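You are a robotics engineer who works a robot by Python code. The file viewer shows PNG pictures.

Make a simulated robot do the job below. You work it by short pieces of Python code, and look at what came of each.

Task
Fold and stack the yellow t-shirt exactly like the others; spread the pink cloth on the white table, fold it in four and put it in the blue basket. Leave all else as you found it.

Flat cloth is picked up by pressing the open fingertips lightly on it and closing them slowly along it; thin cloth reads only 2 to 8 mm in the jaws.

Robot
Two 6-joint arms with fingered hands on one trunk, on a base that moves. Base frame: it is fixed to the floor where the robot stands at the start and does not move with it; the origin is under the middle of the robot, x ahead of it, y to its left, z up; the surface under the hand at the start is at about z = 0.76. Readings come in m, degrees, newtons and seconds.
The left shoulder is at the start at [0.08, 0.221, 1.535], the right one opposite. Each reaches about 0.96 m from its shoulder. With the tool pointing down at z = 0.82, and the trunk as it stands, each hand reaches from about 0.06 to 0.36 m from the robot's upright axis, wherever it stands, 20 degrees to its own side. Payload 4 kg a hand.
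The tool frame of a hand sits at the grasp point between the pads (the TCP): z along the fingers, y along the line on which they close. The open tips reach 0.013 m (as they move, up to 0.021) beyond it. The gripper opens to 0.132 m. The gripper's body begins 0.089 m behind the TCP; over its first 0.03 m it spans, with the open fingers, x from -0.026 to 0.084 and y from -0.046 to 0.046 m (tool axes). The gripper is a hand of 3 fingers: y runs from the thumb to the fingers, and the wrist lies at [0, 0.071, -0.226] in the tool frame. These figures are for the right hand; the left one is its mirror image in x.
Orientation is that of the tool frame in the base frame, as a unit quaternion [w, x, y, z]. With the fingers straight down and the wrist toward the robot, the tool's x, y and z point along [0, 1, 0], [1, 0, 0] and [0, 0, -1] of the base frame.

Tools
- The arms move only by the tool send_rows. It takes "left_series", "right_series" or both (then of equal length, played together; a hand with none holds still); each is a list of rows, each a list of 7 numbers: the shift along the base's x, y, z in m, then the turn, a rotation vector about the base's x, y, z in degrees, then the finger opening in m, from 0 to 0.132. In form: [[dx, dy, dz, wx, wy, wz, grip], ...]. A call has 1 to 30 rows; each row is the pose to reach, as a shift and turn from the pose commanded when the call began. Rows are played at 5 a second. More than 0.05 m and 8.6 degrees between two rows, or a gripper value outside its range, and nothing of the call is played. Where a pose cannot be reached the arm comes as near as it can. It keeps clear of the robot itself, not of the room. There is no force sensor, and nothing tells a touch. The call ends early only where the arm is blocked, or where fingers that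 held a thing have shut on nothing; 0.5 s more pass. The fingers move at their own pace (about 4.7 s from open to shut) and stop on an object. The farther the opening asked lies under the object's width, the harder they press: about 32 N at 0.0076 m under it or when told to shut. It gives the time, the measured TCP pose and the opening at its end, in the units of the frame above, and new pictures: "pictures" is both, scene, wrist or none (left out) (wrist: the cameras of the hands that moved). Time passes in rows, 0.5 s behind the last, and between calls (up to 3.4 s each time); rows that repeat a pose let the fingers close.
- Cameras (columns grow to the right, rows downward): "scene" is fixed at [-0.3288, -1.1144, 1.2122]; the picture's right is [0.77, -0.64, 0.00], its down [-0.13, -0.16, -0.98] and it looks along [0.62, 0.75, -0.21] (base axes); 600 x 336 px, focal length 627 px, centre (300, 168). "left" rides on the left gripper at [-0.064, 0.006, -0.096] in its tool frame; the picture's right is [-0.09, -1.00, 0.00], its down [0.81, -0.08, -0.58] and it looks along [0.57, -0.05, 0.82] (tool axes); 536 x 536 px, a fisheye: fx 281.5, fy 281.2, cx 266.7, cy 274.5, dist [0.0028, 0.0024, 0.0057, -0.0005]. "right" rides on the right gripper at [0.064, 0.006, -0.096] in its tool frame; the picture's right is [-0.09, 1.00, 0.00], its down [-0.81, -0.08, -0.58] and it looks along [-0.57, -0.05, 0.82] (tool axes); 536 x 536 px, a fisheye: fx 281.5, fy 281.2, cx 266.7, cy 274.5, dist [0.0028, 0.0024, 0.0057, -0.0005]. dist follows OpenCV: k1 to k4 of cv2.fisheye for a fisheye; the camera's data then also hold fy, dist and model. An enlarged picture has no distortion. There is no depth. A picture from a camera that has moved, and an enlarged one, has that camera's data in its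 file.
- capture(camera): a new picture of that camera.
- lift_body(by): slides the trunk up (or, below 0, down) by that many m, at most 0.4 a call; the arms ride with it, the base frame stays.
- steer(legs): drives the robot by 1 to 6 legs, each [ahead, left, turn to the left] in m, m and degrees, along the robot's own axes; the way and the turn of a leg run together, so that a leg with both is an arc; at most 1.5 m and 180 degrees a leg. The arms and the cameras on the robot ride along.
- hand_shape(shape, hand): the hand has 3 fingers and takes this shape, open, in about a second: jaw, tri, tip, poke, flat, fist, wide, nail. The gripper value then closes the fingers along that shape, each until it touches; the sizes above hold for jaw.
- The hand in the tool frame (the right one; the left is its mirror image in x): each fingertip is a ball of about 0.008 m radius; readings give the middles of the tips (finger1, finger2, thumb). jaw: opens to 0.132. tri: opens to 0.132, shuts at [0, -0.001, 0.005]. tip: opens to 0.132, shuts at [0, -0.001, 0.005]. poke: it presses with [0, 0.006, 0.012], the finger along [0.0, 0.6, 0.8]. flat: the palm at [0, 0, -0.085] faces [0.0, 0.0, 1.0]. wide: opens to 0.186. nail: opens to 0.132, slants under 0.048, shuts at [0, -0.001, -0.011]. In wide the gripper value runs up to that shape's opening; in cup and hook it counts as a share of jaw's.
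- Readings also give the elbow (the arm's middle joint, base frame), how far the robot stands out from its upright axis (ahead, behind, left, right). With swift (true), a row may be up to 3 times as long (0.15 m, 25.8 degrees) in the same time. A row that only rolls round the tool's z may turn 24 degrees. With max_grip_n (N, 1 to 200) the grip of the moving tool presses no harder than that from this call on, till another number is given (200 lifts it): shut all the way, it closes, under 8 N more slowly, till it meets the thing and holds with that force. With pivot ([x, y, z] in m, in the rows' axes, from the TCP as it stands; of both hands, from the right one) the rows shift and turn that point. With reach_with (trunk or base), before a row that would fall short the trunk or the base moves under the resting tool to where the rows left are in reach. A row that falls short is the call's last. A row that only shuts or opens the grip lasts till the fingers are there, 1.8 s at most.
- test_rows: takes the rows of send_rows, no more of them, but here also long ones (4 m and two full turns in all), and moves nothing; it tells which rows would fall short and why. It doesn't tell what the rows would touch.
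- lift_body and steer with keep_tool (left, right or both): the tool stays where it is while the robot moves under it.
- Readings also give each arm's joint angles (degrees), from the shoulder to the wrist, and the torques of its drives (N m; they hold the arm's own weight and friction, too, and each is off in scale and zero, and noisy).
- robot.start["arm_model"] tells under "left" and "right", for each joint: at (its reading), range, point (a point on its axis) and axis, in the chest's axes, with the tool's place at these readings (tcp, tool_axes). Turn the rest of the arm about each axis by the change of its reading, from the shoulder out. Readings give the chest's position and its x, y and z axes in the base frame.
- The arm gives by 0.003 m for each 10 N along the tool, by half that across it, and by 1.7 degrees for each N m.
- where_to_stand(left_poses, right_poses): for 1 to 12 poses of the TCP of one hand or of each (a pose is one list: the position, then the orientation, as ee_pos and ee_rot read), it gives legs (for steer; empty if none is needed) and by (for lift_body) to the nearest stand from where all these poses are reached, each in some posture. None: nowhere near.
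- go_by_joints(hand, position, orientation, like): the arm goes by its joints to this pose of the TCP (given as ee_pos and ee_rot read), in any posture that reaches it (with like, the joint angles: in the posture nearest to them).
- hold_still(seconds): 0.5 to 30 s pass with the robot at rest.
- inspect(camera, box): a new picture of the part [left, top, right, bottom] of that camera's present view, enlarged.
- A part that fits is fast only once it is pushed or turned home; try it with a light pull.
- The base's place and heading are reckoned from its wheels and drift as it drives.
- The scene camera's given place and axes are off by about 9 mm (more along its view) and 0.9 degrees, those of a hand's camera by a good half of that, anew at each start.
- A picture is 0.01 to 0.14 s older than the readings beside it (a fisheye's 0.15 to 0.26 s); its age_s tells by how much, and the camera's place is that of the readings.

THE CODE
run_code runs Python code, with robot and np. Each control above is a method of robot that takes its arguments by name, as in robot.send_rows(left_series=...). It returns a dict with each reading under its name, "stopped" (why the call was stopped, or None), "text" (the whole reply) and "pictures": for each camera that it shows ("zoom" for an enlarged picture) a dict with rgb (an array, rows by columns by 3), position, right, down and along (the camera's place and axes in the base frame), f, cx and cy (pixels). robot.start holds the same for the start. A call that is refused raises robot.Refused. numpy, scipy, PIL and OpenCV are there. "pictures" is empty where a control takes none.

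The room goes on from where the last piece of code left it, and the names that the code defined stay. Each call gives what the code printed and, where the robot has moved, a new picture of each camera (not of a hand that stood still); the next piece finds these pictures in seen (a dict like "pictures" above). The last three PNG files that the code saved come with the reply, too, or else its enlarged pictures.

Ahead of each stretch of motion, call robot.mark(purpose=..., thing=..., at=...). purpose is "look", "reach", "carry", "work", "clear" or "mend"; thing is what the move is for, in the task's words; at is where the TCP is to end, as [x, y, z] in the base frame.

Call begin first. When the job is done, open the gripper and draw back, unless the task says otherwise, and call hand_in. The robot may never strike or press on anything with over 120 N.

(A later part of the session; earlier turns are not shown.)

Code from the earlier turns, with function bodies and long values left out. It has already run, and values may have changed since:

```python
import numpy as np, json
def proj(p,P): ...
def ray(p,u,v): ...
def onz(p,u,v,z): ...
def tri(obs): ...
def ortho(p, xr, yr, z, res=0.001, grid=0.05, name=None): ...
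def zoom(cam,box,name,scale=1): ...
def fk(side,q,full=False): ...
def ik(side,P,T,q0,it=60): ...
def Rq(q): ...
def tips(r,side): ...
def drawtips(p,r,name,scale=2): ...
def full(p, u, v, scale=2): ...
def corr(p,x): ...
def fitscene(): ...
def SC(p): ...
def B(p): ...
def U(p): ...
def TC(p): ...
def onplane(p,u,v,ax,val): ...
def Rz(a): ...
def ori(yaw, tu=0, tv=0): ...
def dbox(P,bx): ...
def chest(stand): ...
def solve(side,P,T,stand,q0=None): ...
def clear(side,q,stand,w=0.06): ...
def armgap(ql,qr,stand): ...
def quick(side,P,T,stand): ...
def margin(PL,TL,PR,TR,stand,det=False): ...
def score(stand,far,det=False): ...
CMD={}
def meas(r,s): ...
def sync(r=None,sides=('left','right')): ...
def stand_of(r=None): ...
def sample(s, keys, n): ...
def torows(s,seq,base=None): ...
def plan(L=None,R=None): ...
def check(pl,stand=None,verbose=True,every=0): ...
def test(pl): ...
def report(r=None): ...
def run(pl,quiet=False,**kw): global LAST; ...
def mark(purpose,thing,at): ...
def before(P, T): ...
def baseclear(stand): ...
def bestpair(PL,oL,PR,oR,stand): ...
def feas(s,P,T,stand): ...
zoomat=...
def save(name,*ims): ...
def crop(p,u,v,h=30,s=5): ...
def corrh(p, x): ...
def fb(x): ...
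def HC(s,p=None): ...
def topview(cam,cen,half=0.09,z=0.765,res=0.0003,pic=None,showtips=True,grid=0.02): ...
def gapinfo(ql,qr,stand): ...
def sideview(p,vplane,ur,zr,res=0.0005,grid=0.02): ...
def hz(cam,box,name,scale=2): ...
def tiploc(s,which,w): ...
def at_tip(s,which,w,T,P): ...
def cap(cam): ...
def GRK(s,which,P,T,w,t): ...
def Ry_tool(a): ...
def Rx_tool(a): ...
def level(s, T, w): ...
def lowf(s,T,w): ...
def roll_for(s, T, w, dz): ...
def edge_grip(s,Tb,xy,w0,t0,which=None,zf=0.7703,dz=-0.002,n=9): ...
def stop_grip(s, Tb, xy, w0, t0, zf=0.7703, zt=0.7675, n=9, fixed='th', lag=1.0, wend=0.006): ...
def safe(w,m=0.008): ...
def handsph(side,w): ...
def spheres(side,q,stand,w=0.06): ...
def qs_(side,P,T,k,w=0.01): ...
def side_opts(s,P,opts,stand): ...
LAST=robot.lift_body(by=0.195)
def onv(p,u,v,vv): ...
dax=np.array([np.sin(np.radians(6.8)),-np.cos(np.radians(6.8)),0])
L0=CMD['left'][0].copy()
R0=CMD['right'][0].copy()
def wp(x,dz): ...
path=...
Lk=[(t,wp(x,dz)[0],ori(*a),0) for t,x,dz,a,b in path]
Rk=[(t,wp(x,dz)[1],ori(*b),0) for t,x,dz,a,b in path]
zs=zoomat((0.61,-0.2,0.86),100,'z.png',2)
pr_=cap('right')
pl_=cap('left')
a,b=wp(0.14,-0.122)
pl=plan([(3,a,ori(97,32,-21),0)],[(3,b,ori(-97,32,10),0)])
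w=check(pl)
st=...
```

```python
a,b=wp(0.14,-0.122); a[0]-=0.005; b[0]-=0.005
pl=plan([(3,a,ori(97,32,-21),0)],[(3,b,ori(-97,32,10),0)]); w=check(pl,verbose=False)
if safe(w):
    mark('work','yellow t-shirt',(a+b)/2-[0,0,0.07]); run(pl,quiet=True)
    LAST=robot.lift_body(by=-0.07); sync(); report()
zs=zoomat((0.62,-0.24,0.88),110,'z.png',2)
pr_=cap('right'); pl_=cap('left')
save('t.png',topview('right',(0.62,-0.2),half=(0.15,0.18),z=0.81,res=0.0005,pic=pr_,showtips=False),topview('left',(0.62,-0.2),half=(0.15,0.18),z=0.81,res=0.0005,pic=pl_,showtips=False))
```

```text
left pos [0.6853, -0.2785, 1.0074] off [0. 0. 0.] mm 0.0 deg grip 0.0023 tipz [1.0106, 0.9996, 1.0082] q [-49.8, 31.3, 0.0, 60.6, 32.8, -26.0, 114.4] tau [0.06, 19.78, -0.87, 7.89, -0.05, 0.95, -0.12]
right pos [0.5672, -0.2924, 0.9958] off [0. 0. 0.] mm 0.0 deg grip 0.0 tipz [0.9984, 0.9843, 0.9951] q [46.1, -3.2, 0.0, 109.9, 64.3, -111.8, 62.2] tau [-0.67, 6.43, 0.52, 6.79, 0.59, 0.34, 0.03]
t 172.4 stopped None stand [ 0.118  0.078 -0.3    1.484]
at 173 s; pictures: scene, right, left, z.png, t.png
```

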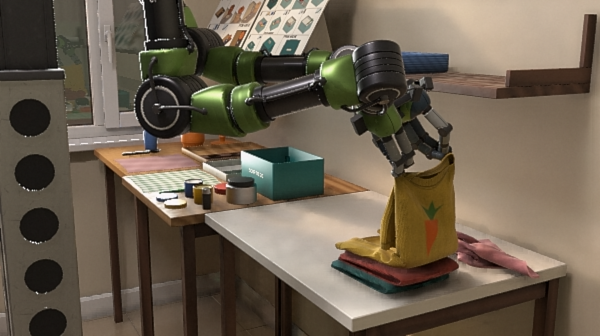

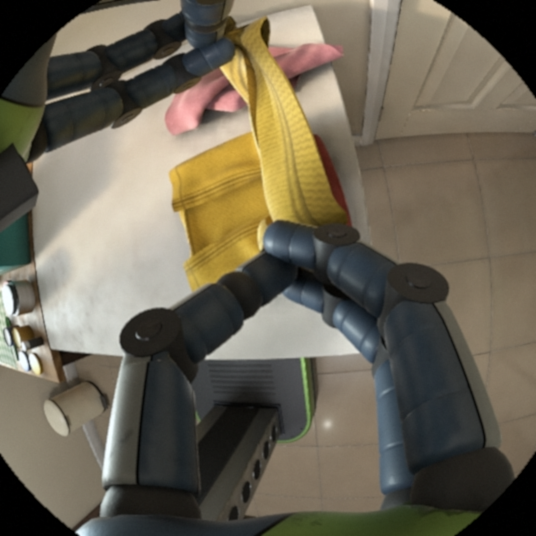

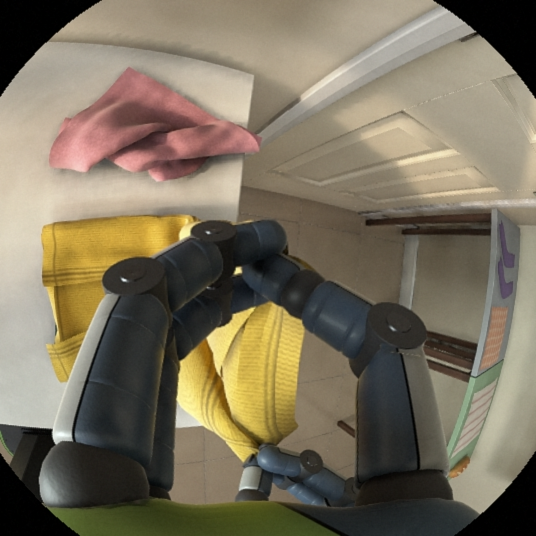

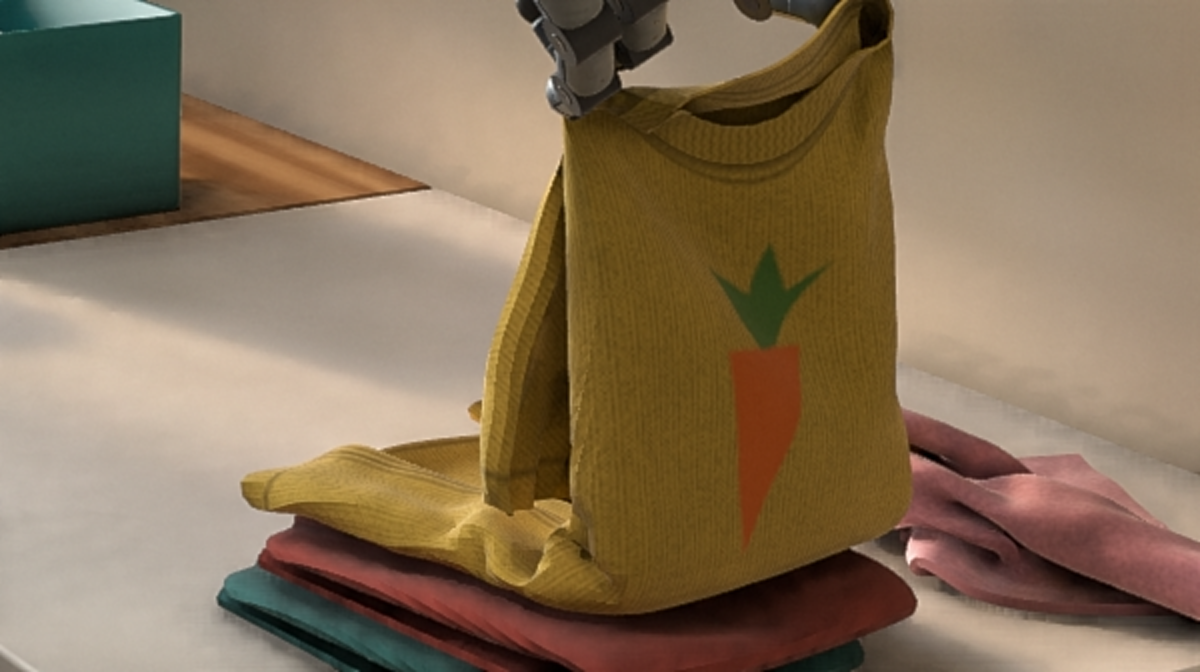

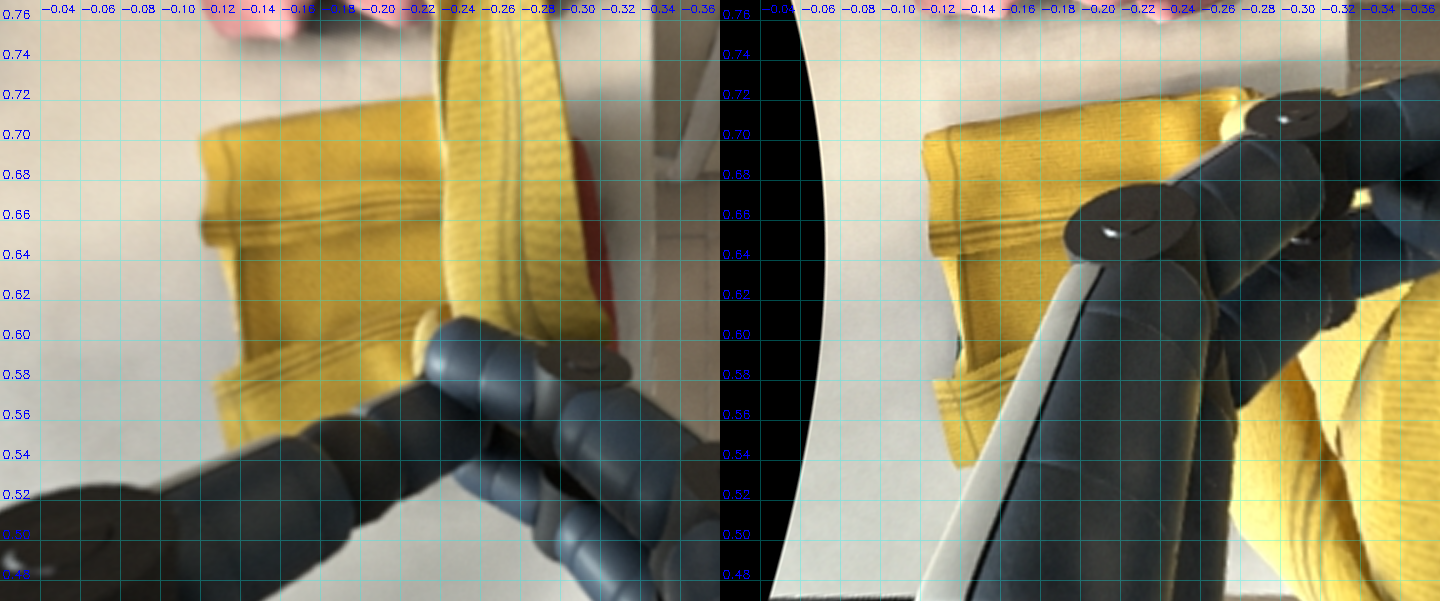

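```python
def arc(Lo,Ro,zend=0.832):
    Lc=CMD['left'][0]; Rc=CMD['right'][0]
    fr=[0.3,0.6,0.85,1.0]
    Lp=[(0.678,-0.222,0.978),(0.672,-0.168,0.925),(0.669,-0.135,0.868),(0.6675,-0.123,zend)]
    Rp=[(0.560,-0.240,0.969),(0.555,-0.189,0.919),(0.552,-0.158,0.866),(0.5505,-0.147,zend)]
    ts=[4,8,12,15]
    l0=np.array((97,32,-21.)); r0=np.array((-97,32,10.))
    return plan([(t,p,ori(*(l0+(np.array(Lo)-l0)*f)),0) for t,p,f in zip(ts,Lp,fr)],[(t,p,ori(*(r0+(np.array(Ro)-r0)*f)),0) for t,p,f in zip(ts,Rp,fr)])
for Lo,Ro in [((97,12,-50),(-97,30,-35)),((97,15,-55),(-97,25,-45)),((97,20,-55),(-97,35,-45)),((97,10,-55),(-97,15,-45))]:
    print(Lo,Ro); w=check(arc(Lo,Ro),every=4)
```

```text
(97, 12, -50) (-97, 30, -35)
1 [-49.  30.   0.  62.  36. -26. 112.] [  44.   -5.    0.  111.   63. -110.   62.]
5 [-40.  21.   0.  67.  68. -33.  88.] [ 28. -17.   0. 120.  45. -89.  62.]
9 [-32.  19.   0.  57.  95. -44.  65.] [  7. -23.   0. 116.  27. -66.  73.]
13 [-27.  29.   0.  26. 113. -60.  42.] [-10. -22.   0. 105.   7. -51.  93.]
15 [-26.  30.   0.  21. 116. -63.  39.] [-15. -20.   0. 100.  -2. -48. 101.]
15 rows {'l_err': (-0.016, 15), 'l_step': (-0.021, 3), 'l_turn': (-3.446, 3), 'l_dq': (-13.336, 13), 'l_lim': (18.938, 14), 'l_shelf': (0.018, 1), 'r_err': (-0.0, 15), 'r_step': (-0.019, 3), 'r_turn': (-4.438, 3), 'r_dq': (-6.411, 7), 'r_lim': (4.943, 1), 'gap': (0.025, 1)}
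(97, 15, -55) (-97, 25, -45)
1 [-49.  30.   0.  62.  37. -26. 112.] [  44.   -5.    0.  111.   62. -110.   62.]
5 [-40.  20.   0.  67.  74. -33.  82.] [ 25. -17.   0. 121.  40. -88.  65.]
9 [-32.  19.   0.  55. 102. -45.  57.] [  0. -22.   0. 116.  16. -66.  83.]
13 [-27.  36.   0.   7. 122. -68.  27.] [-18. -18.   0. 102.  -8. -57. 107.]
15 [-25.  35.   0.   7. 123. -71.  27.] [-22. -15.   0.  95. -16. -56. 115.]
15 rows {'l_err': (-0.028, 15), 'l_step': (-0.021, 3), 'l_turn': (-3.703, 3), 'l_dq': (-25.728, 13), 'l_lim': (4.93, 15), 'l_shelf': (0.018, 1), 'r_err': (-0.0, 15), 'r_step': (-0.019, 3), 'r_turn': (-5.449, 3), 'r_dq': (-6.469, 7), 'r_lim': (5.048, 1), 'gap': (0.02, 15)}
(97, 20, -55) (-97, 35, -45)
1 [-49.  30.   0.  62.  37. -26. 111.] [  44.   -5.    0.  111.   62. -110.   62.]
5 [-40.  20.   0.  67.  75. -31.  80.] [ 26. -19.   0. 121.  43. -85.  61.]
9 [-33.  18.   0.  56. 105. -44.  52.] [  1. -25.   0. 116.  19. -57.  77.]
13 [-28.  33.   0.  12. 124. -67.  24.] [-19. -22.   0. 102. -12. -45. 107.]
15 [-26.  36.   0.   4. 127. -73.  19.] [-24. -19.   0.  95. -23. -44. 119.]
15 rows {'l_err': (-0.025, 15), 'l_step': (-0.021, 3), 'l_turn': (-3.505, 3), 'l_dq': (-22.454, 13), 'l_lim': (1.514, 14), 'l_shelf': (0.019, 1), 'r_err': (-0.0, 15), 'r_step': (-0.019, 3), 'r_turn': (-5.414, 3), 'r_dq': (-8.277, 13), 'r_lim': (5.188, 1), 'gap': (0.023, 15)}
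(97, 10, -55) (-97, 15, -45)
1 [-49.  30.   0.  62.  37. -26. 112.] [  44.   -4.    0.  111.   62. -110.   62.]
5 [-40.  21.   0.  66.  73. -34.  85.] [ 23. -15.   0. 121.  38. -91.  69.]
9 [-31.  20.   0.  54. 100. -47.  61.] [ -0. -18.   0. 115.  14. -74.  88.]
13 [-26.  40.   0.   2. 120. -70.  30.] [-16. -13.   0. 101.  -5. -69. 107.]
15 [-25.  38.   0.   2. 121. -73.  31.] [-20. -11.   0.  94. -11. -68. 113.]
15 rows {'l_err': (-0.03, 15), 'l_step': (-0.021, 3), 'l_turn': (-3.952, 3), 'l_dq': (-27.041, 13), 'l_lim': (0.032, 13), 'l_shelf': (0.017, 2), 'r_err': (-0.0, 15), 'r_step': (-0.019, 3), 'r_turn': (-5.657, 3), 'r_dq': (-6.582, 3), 'r_lim': (4.909, 1), 'gap': (0.012, 15)}
at 173 s; pictures: none, as the robot has not moved
```

```python
Lo=np.array((97,14,-50.)); Ro=np.array((-97,29,-42.))
l0=np.array((97,32,-21.)); r0=np.array((-97,32,10.))
Lp=[(0.678,-0.222,0.978),(0.672,-0.168,0.93),(0.668,-0.136,0.884)]
Rp=[(0.560,-0.240,0.969),(0.555,-0.189,0.924),(0.551,-0.160,0.882)]
ts=[4,8,12]; fr=[0.33,0.7,1.0]
pl=plan([(t,p,ori(*(l0+(Lo-l0)*f)),0) for t,p,f in zip(ts,Lp,fr)],[(t,p,ori(*(r0+(Ro-r0)*f)),0) for t,p,f in zip(ts,Rp,fr)])
w=check(pl,every=3)
if safe(w):
    mark('work','yellow t-shirt',(0.61,-0.148,0.883)); run(pl)
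zs=zoomat((0.62,-0.2,0.84),90,'z.png',2)
pr_=cap('right'); pl_=cap('left')
save('t.png',topview('right',(0.62,-0.2),half=(0.15,0.18),z=0.82,res=0.0005,pic=pr_,showtips=False),topview('left',(0.62,-0.2),half=(0.15,0.18),z=0.82,res=0.0005,pic=pl_,showtips=False))
```

```text
1 [-49.  30.   0.  62.  36. -26. 112.] [  44.   -5.    0.  111.   62. -110.   62.]
4 [-42.  22.   0.  67.  63. -31.  92.] [ 30. -16.   0. 121.  46. -92.  62.]
7 [-35.  19.   0.  63.  87. -39.  72.] [ 10. -22.   0. 121.  26. -72.  73.]
10 [-29.  21.   0.  49. 105. -52.  56.] [-11. -22.   0. 112.  -0. -59.  96.]
12 [-27.  24.   0.  39. 111. -58.  50.] [-18. -20.   0. 107. -11. -58. 106.]
12 rows {'l_err': (-0.0, 12), 'l_step': (-0.021, 3), 'l_turn': (-3.655, 3), 'l_dq': (-9.918, 3), 'l_lim': (37.476, 12), 'l_shelf': (0.018, 1), 'r_err': (-0.0, 12), 'r_step': (-0.019, 3), 'r_turn': (-5.614, 3), 'r_dq': (-9.568, 10), 'r_lim': (5.118, 1), 'gap': (0.025, 1)}
left pos [0.6681, -0.1367, 0.8833] off [ 0.1 -0.7 -0.7] mm 0.2 deg grip 0.002 tipz [0.882, 0.8798, 0.8837] q [-27.7, 24.0, 0.0, 39.1, 111.2, -57.7, 49.6] tau [-0.56, 16.28, -0.91, 6.28, 0.5, -0.55, -0.05]
right pos [0.5513, -0.1604, 0.8817] off [ 0.3 -0.4 -0.3] mm 0.2 deg grip 0.0 tipz [0.8872, 0.8769, 0.8799] q [-16.9, -20.6, 0.0, 107.9, -10.1, -57.2, 105.3] tau [-0.21, 1.37, 0.64, 7.14, -0.34, 0.65, 0.0]
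t 176.9 stopped None stand [ 0.118  0.078 -0.3    1.484]
at 177 s; pictures: scene, right, left, z.png, t.png
```

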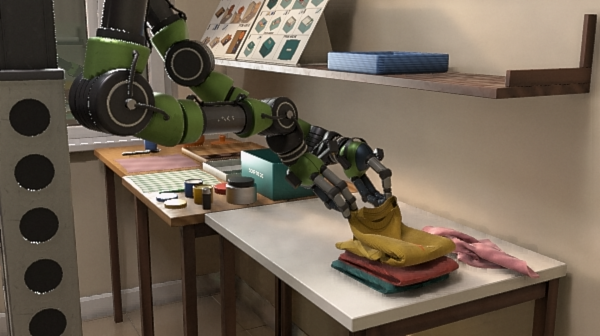

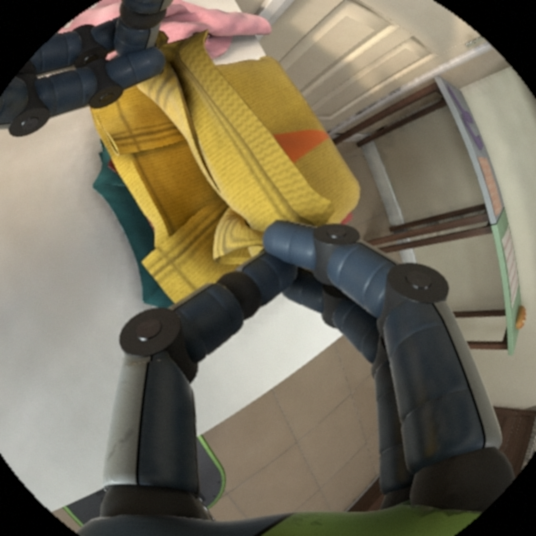

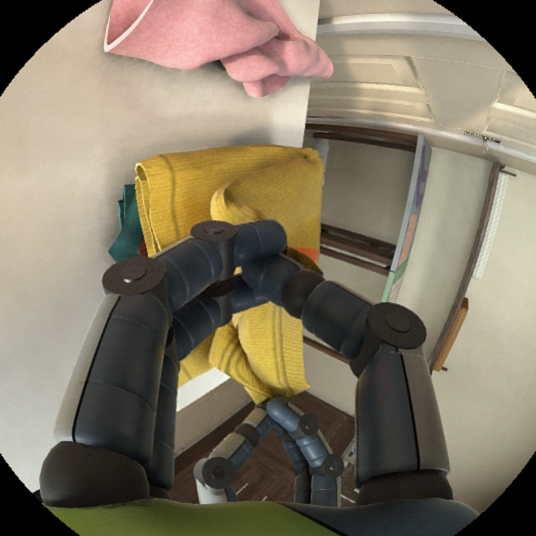

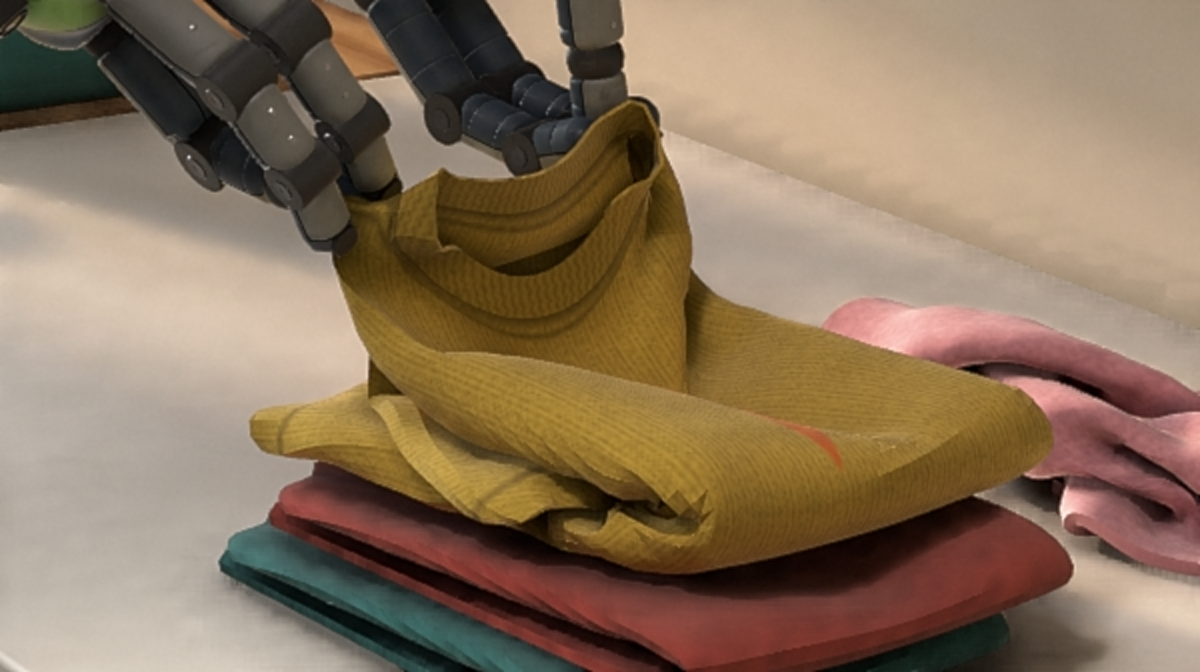

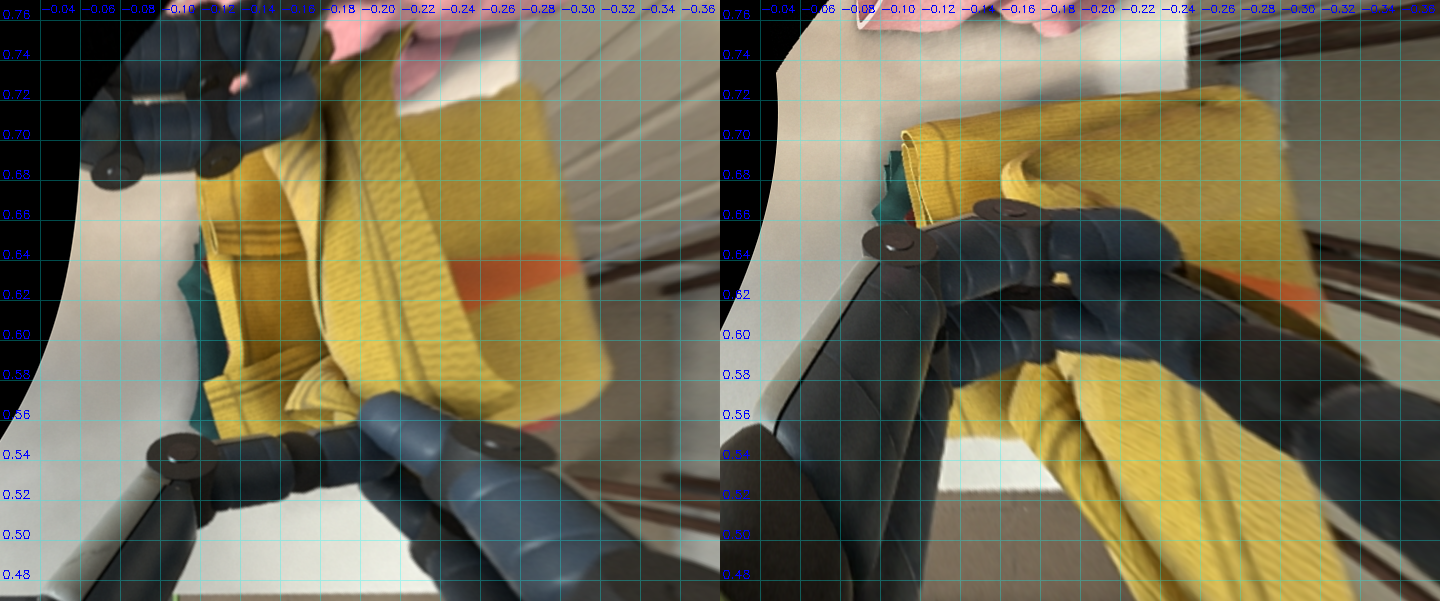

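```python
pr2=HC('right',pr_); pl2=HC('left',pl_)
a=hz('right',[130,20,380,270],'a.png',scale=2)
for z in (0.815,0.825,0.835):
    print(z,'near apex',onz(zs,715/2,510/2,z).round(3),'far apex',onz(zs,1055/2,440/2,z).round(3),'carrot',onz(zs,840/2,465/2,z).round(3), 'R far',onz(pr2,275,58,z).round(3),'R near',onz(pr2,360,190,z).round(3),'Rcarrot',onz(pr2,327,138,z).round(3),'L far',onz(pl2,322,153,z).round(3))
print(tri([(zs,840/2,465/2),(pr2,327,138)]))
print(tri([(zs,1045/2,415/2),(pr2,275,58),(pl2,322,153)]))
```

```text
0.815 near apex [ 0.603 -0.28   0.815] far apex [ 0.728 -0.28   0.815] carrot [ 0.658 -0.267  0.815] R far [ 0.733 -0.295  0.815] R near [ 0.579 -0.331  0.815] Rcarrot [ 0.636 -0.313  0.815] L far [ 0.727 -0.299  0.815]
0.825 near apex [ 0.585 -0.301  0.825] far apex [ 0.708 -0.301  0.825] carrot [ 0.639 -0.289  0.825] R far [ 0.723 -0.283  0.825] R near [ 0.578 -0.316  0.825] Rcarrot [ 0.632 -0.3    0.825] L far [ 0.725 -0.28   0.825]
0.835 near apex [ 0.568 -0.322  0.835] far apex [ 0.687 -0.322  0.835] carrot [ 0.621 -0.31   0.835] R far [ 0.712 -0.27   0.835] R near [ 0.577 -0.302  0.835] Rcarrot [ 0.627 -0.286  0.835] L far [ 0.724 -0.261  0.835]
(array([ 0.631, -0.297,  0.828]), [0.0010517601248981104, 0.001051760124898232])
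(array([ 0.723, -0.282,  0.824]), [0.001482848702295096, 0.0014231042815924827, 0.0018512053144420341])
at 177 s; pictures: a.png
```

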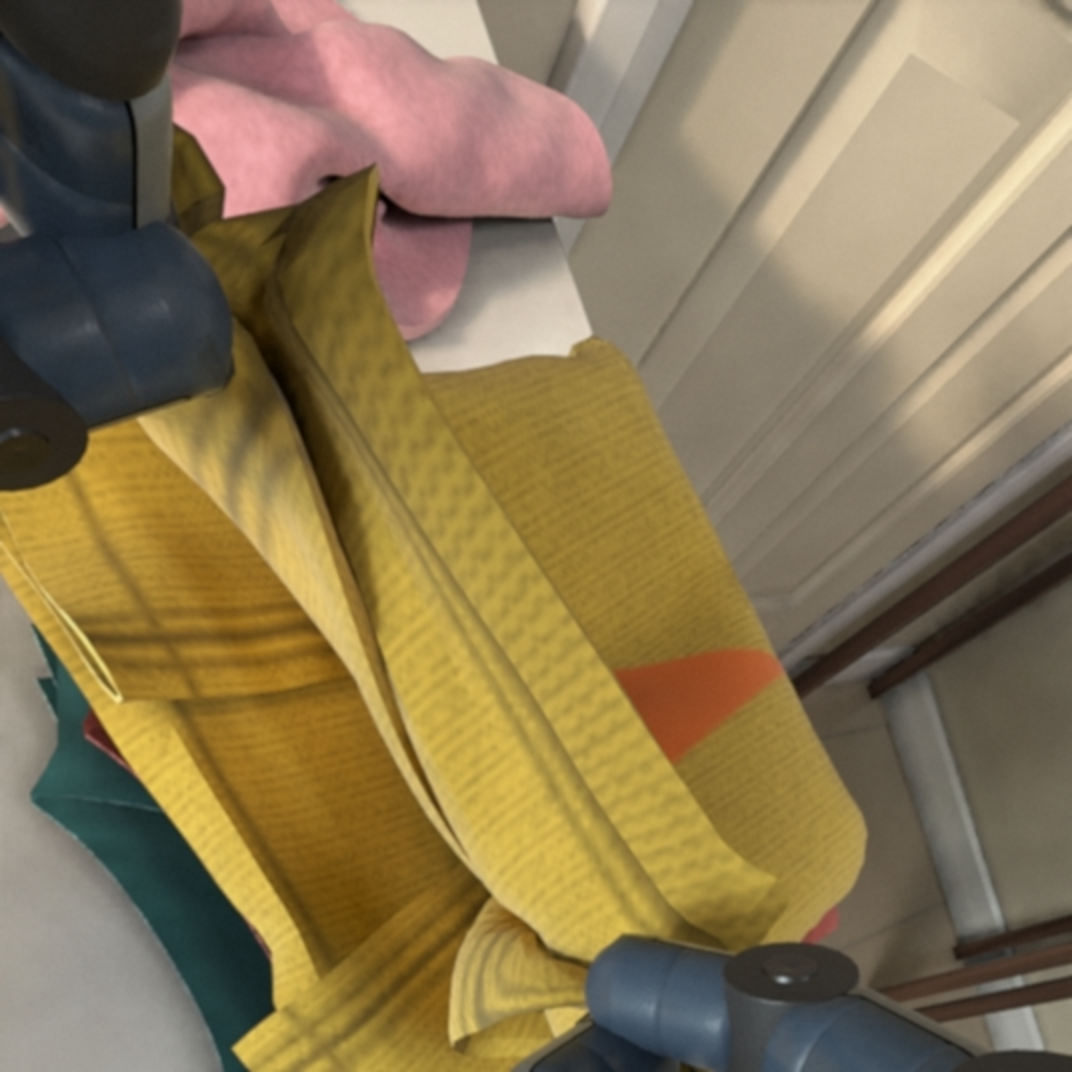

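```python
st=list(stand_of()); st[3]-=0.08
Lk=[(4,(0.670,-0.119,0.860),ori(97,12,-56),0),(8,(0.6715,-0.108,0.832),ori(97,10,-60),0)]
Rk=[(4,(0.553,-0.143,0.860),ori(-97,29,-48),0),(8,(0.5545,-0.131,0.834),ori(-97,29,-52),0)]
pl=plan(Lk,Rk); w=check(pl,stand=tuple(st),every=2)
for s,k in(('left',Lk),('right',Rk)):
    P,T=np.array(k[-1][1]),k[-1][2]
    sg=1 if s=='right' else -1
    print(s,[ (P+T@np.array(p)).round(3).tolist() for p in [(0,0.046,-0.05),(0,-0.046,-0.05),(0,0.071,-0.226),(sg*0.084,0.046,-0.1),(-sg*0.028,0.046,-0.1),(-sg*0.028,-0.046,-0.1)]])
```

```text
1 [-27.  16.   0.  65. 100. -54.  70.] [-19. -21.   0. 120. -11. -71. 105.]
3 [-25.  18.   0.  58. 106. -59.  64.] [-24. -19.   0. 116. -17. -70. 110.]
5 [-23.  20.   0.  49. 111. -64.  59.] [-27. -18.   0. 112. -21. -69. 115.]
7 [-22.  24.   0.  38. 115. -69.  53.] [-30. -16.   0. 107. -25. -68. 119.]
8 [-22.  25.   0.  36. 115. -70.  51.] [-30. -16.   0. 106. -25. -68. 120.]
8 rows {'l_err': (-0.0, 8), 'l_step': (-0.01, 3), 'l_turn': (-2.071, 3), 'l_dq': (-25.441, 1), 'l_lim': (33.85, 8), 'r_err': (-0.0, 8), 'r_step': (-0.009, 6), 'r_turn': (-1.967, 3), 'r_dq': (-13.338, 1), 'r_lim': (26.662, 1), 'gap': (0.027, 1)}
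left [[0.663, -0.043, 0.816], [0.666, -0.087, 0.897], [0.636, 0.121, 0.88], [0.738, 0.013, 0.844], [0.628, -0.003, 0.84], [0.631, -0.048, 0.92]]
right [[0.519, -0.123, 0.891], [0.548, -0.064, 0.827], [0.437, -0.007, 0.998], [0.569, -0.074, 0.959], [0.474, -0.089, 0.902], [0.503, -0.03, 0.838]]
at 177 s; pictures: none, as the robot has not moved
```

```python
mark('work','yellow t-shirt',(0.613,-0.12,0.833))
LAST=robot.lift_body(by=-0.08,keep_tool='both'); sync(); report()
pl=plan(Lk,Rk); w=check(pl)
if safe(w): run(pl)
zs=zoomat((0.62,-0.2,0.83),80,'z.png',2)
pr_=cap('right'); pl_=cap('left')
save('t.png',topview('right',(0.62,-0.2),half=(0.15,0.18),z=0.825,res=0.0005,pic=pr_,showtips=False),topview('left',(0.62,-0.2),half=(0.15,0.18),z=0.825,res=0.0005,pic=pl_,showtips=False))
```

```text
left pos [0.6682, -0.1363, 0.8836] off [0. 0. 0.] mm 0.0 deg grip 0.002 tipz [0.8823, 0.8801, 0.884] q [-27.7, 16.3, 0.0, 65.5, 98.4, -52.8, 71.7] tau [0.34, 14.34, -0.93, 8.12, 0.42, -0.2, 0.01]
right pos [0.5511, -0.1606, 0.8824] off [0. 0. 0.] mm 0.0 deg grip 0.0 tipz [0.8879, 0.8776, 0.8806] q [-16.9, -21.2, 0.0, 121.7, -9.0, -70.4, 102.7] tau [-0.99, 2.13, 0.58, 7.85, -0.51, 0.5, 0.07]
t 178.7 stopped None stand [ 0.118  0.078 -0.3    1.404]
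8 rows {'l_err': (-0.0, 8), 'l_step': (-0.01, 3), 'l_turn': (-2.014, 3), 'l_dq': (-5.567, 6), 'l_lim': (33.907, 8), 'r_err': (-0.0, 8), 'r_step': (-0.009, 6), 'r_turn': (-2.035, 3), 'r_dq': (-3.343, 3), 'r_lim': (26.481, 1), 'gap': (0.028, 1)}
left pos [0.6707, -0.1079, 0.8319] off [-0.8  0.1 -0.1] mm 0.2 deg grip 0.002 tipz [0.8298, 0.8295, 0.832] q [-22.3, 24.5, 0.0, 36.8, 115.4, -69.8, 51.7] tau [-0.45, 16.5, -0.63, 5.91, 0.51, -0.69, -0.07]
right pos [0.5548, -0.131, 0.8336] off [ 0.3 -0.  -0.4] mm 0.3 deg grip 0.0 tipz [0.8396, 0.8303, 0.8318] q [-29.5, -16.0, 0.0, 106.4, -25.7, -68.3, 119.5] tau [-0.39, 2.59, 0.56, 7.65, -0.56, 0.45, 0.04]
t 180.8 stopped None stand [ 0.118  0.078 -0.3    1.404]
at 181 s; pictures: scene, right, left, z.png, t.png
```

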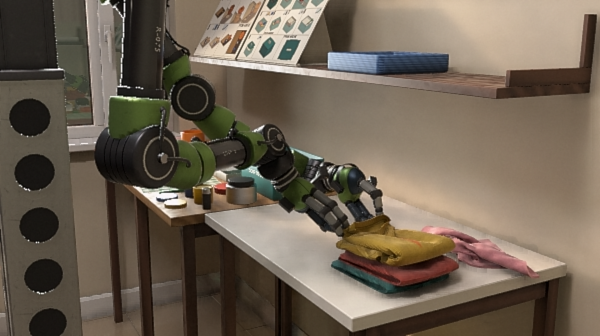

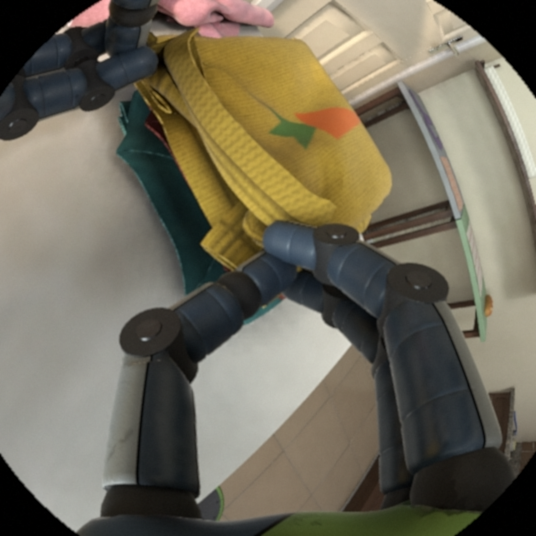

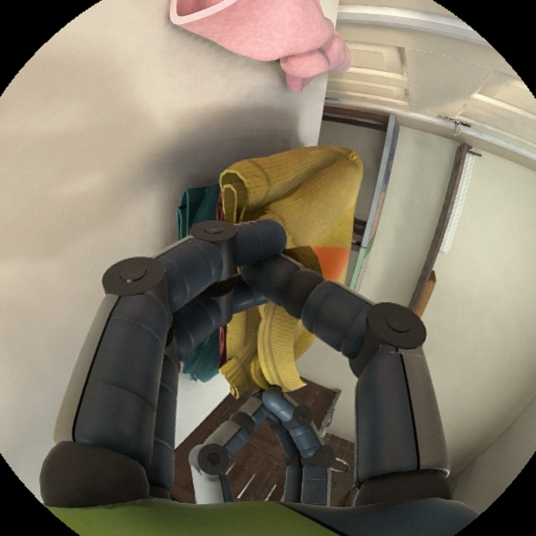

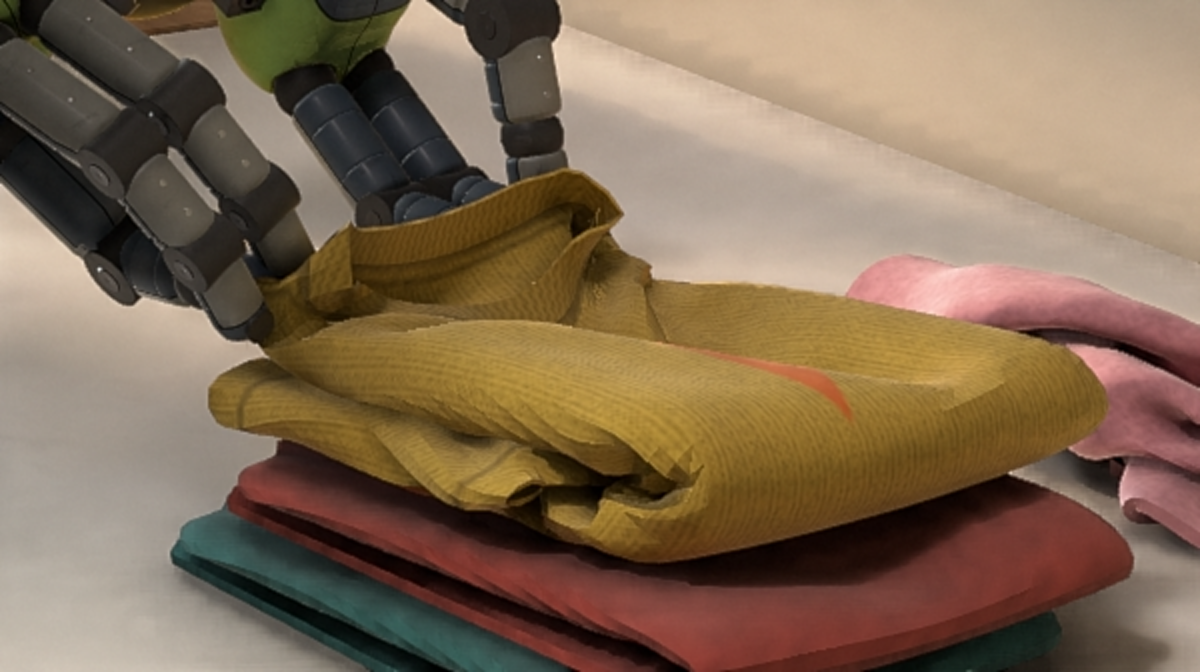

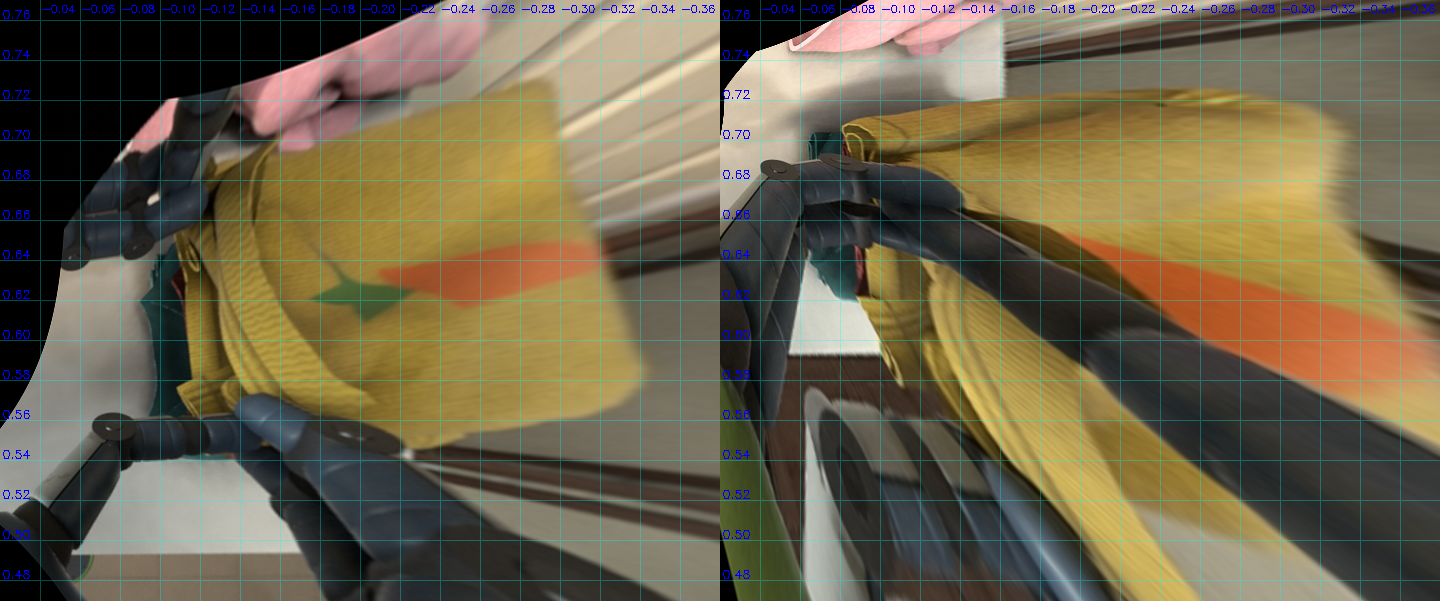

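```python
PL,TL=CMD['left']; PR,TR=CMD['right']
Lk=[(2,PL+[0,0.001,-0.002],TL,0.0),(8,PL+[0,0.003,0.002],TL,0.03),(9,PL+[0,0.006,0.003],TL,0.034),(13,PL+[0,0.045,0.025],TL,0.04),(17,PL+[0,0.06,0.075],ori(97,15,-45),0.04)]
Rk=[(2,PR+[0,0.001,-0.002],TR,0.0),(8,PR+[0,0.003,0.003],TR,0.03),(9,PR+[0,0.006,0.004],TR,0.034),(13,PR+[-0.01,0.042,0.03],TR,0.04),(17,PR+[-0.015,0.04,0.085],ori(-97,29,-30),0.04)]
pl=plan(Lk,Rk); w=check(pl,every=4)
if safe(w):
    mark('clear','yellow t-shirt',PL+[0,0.06,0.075]); run(pl)
zs=zoomat((0.62,-0.2,0.83),80,'z.png',2)
pr_=cap('right'); pl_=cap('left')
save('t.png',topview('right',(0.62,-0.2),half=(0.15,0.18),z=0.825,res=0.0005,pic=pr_,showtips=False),topview('left',(0.62,-0.2),half=(0.15,0.18),z=0.825,res=0.0005,pic=pl_,showtips=False))
```

```text
1 [-22.  25.   0.  35. 115. -71.  51.] [-30. -16.   0. 106. -26. -68. 120.]
5 [-22.  25.   0.  36. 115. -71.  51.] [-30. -16.   0. 106. -26. -68. 120.]
9 [-21.  24.   0.  38. 115. -70.  53.] [-31. -15.   0. 106. -26. -69. 120.]
13 [-17.  17.   0.  52. 110. -71.  62.] [-38. -14.   0. 109. -27. -77. 125.]
17 [-18.   9.   0.  82.  86. -61.  84.] [-24. -20.   0. 129.  -1. -77. 110.]
17 rows {'l_err': (-0.0, 17), 'l_step': (-0.017, 15), 'l_turn': (-5.381, 15), 'l_dq': (-10.461, 15), 'l_lim': (32.834, 2), 'r_err': (-0.0, 17), 'r_step': (-0.018, 15), 'r_turn': (-7.483, 16), 'r_dq': (-9.448, 16), 'r_lim': (17.697, 17), 'gap': (0.032, 1)}
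left pos [0.6714, -0.0475, 0.9072] off [-0.1  0.5  0.2] mm 0.3 deg grip 0.0383 tipz [0.8847, 0.8805, 0.9259] q [-18.6, 9.5, 0.0, 81.6, 86.0, -60.3, 84.7] tau [0.24, 12.35, -0.76, 7.68, 0.65, -0.03, -0.06]
right pos [0.5399, -0.0903, 0.9188] off [ 0.4  0.7 -0.2] mm 0.1 deg grip 0.0389 tipz [0.9334, 0.9204, 0.903] q [-23.8, -20.3, 0.0, 129.7, -1.5, -76.5, 109.3] tau [-0.59, 1.56, 0.5, 7.69, -0.18, 0.7, 0.06]
t 185.6 stopped None stand [ 0.118  0.078 -0.3    1.404]
at 186 s; pictures: scene, right, left, z.png, t.png
```

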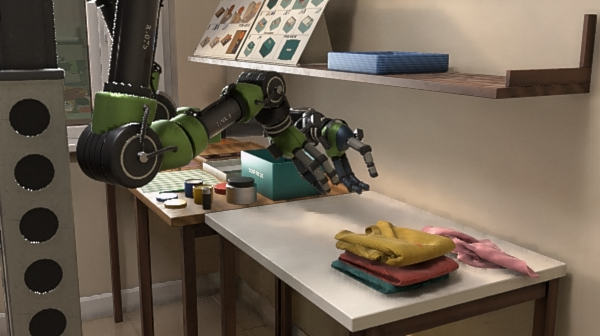

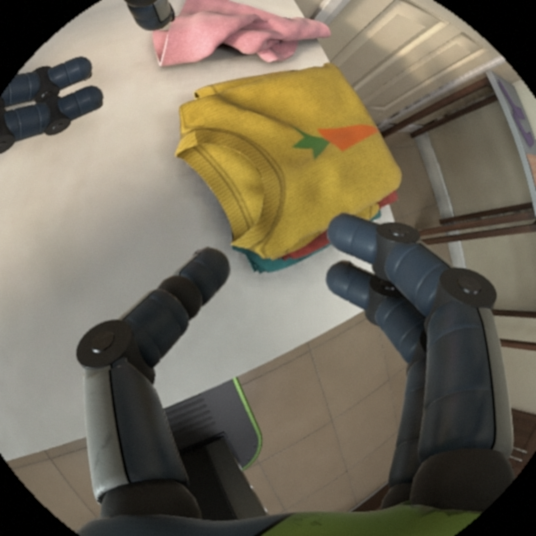

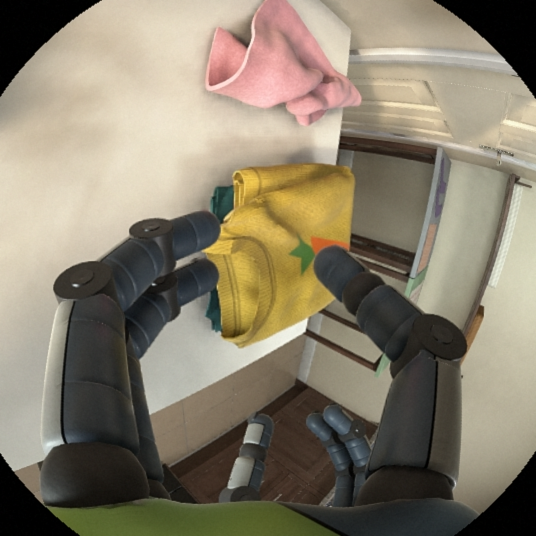

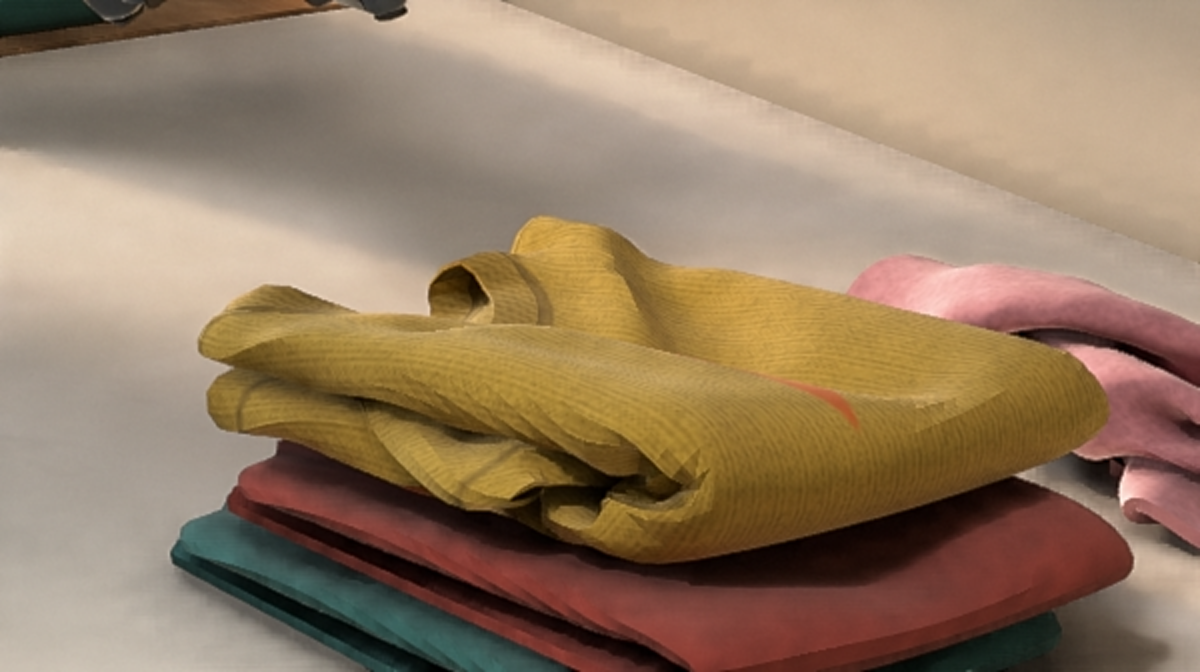

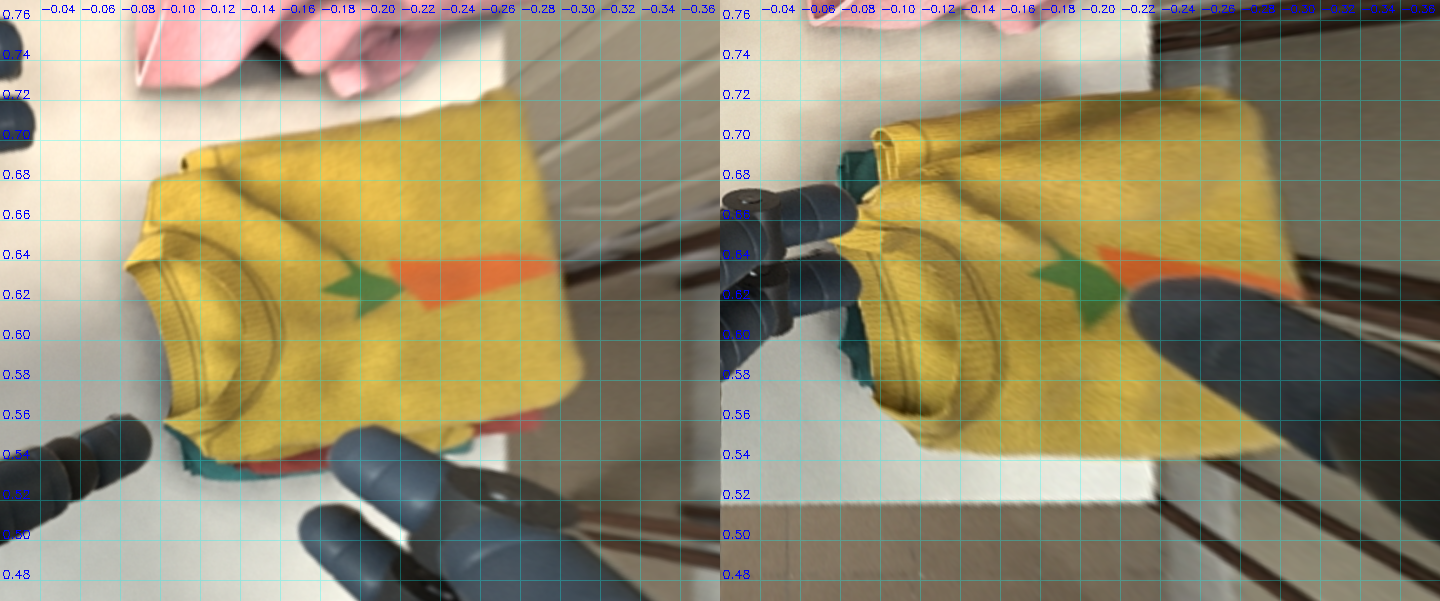

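```python
pr2=HC('right',pr_); pl2=HC('left',pl_)
def onu(p,x,y,uu):
    d=ray(p,x,y); t=(uu-p['position'][0])/d[0]; return p['position']+t*d
print('near ridge',[onu(zs,x/2,y/2,u).round(3).tolist() for x,y,u in [(270,286,0.555),(480,328,0.572),(660,375,0.585),(540,216,0.672),(720,270,0.69),(1040,340,0.705),(480,253,0.645)]])
print('leaf tip',tri([(pr2,294,146),(pl2,288,254)]),'carrot top',tri([(pr2,318,130),(pl2,311,237)]))
print('collar far peak',tri([(pr2,177,153),(zs,430/2,305/2)]))
a=hz('left',[190,0,380,140],'a.png',scale=2)
b=hz('right',[140,0,340,80],'b.png',scale=2)
zp=zoomat((0.84,-0.22,0.785),70,'z.png',2)
```

```text
near ridge [[0.555, -0.141, 0.837], [0.572, -0.214, 0.844], [0.585, -0.272, 0.847], [0.672, -0.102, 0.829], [0.69, -0.162, 0.827], [0.705, -0.276, 0.838], [0.645, -0.111, 0.825]]
leaf tip (array([ 0.629, -0.187,  0.816]), [0.001099274053776147, 0.0010992740537762963]) carrot top (array([ 0.643, -0.222,  0.817]), [0.00013954638803257918, 0.0001395463880327203])
collar far peak (array([ 0.647, -0.087,  0.803]), [0.0015354840754154171, 0.0015354840754157211])
at 186 s; pictures: a.png, b.png, z.png
```

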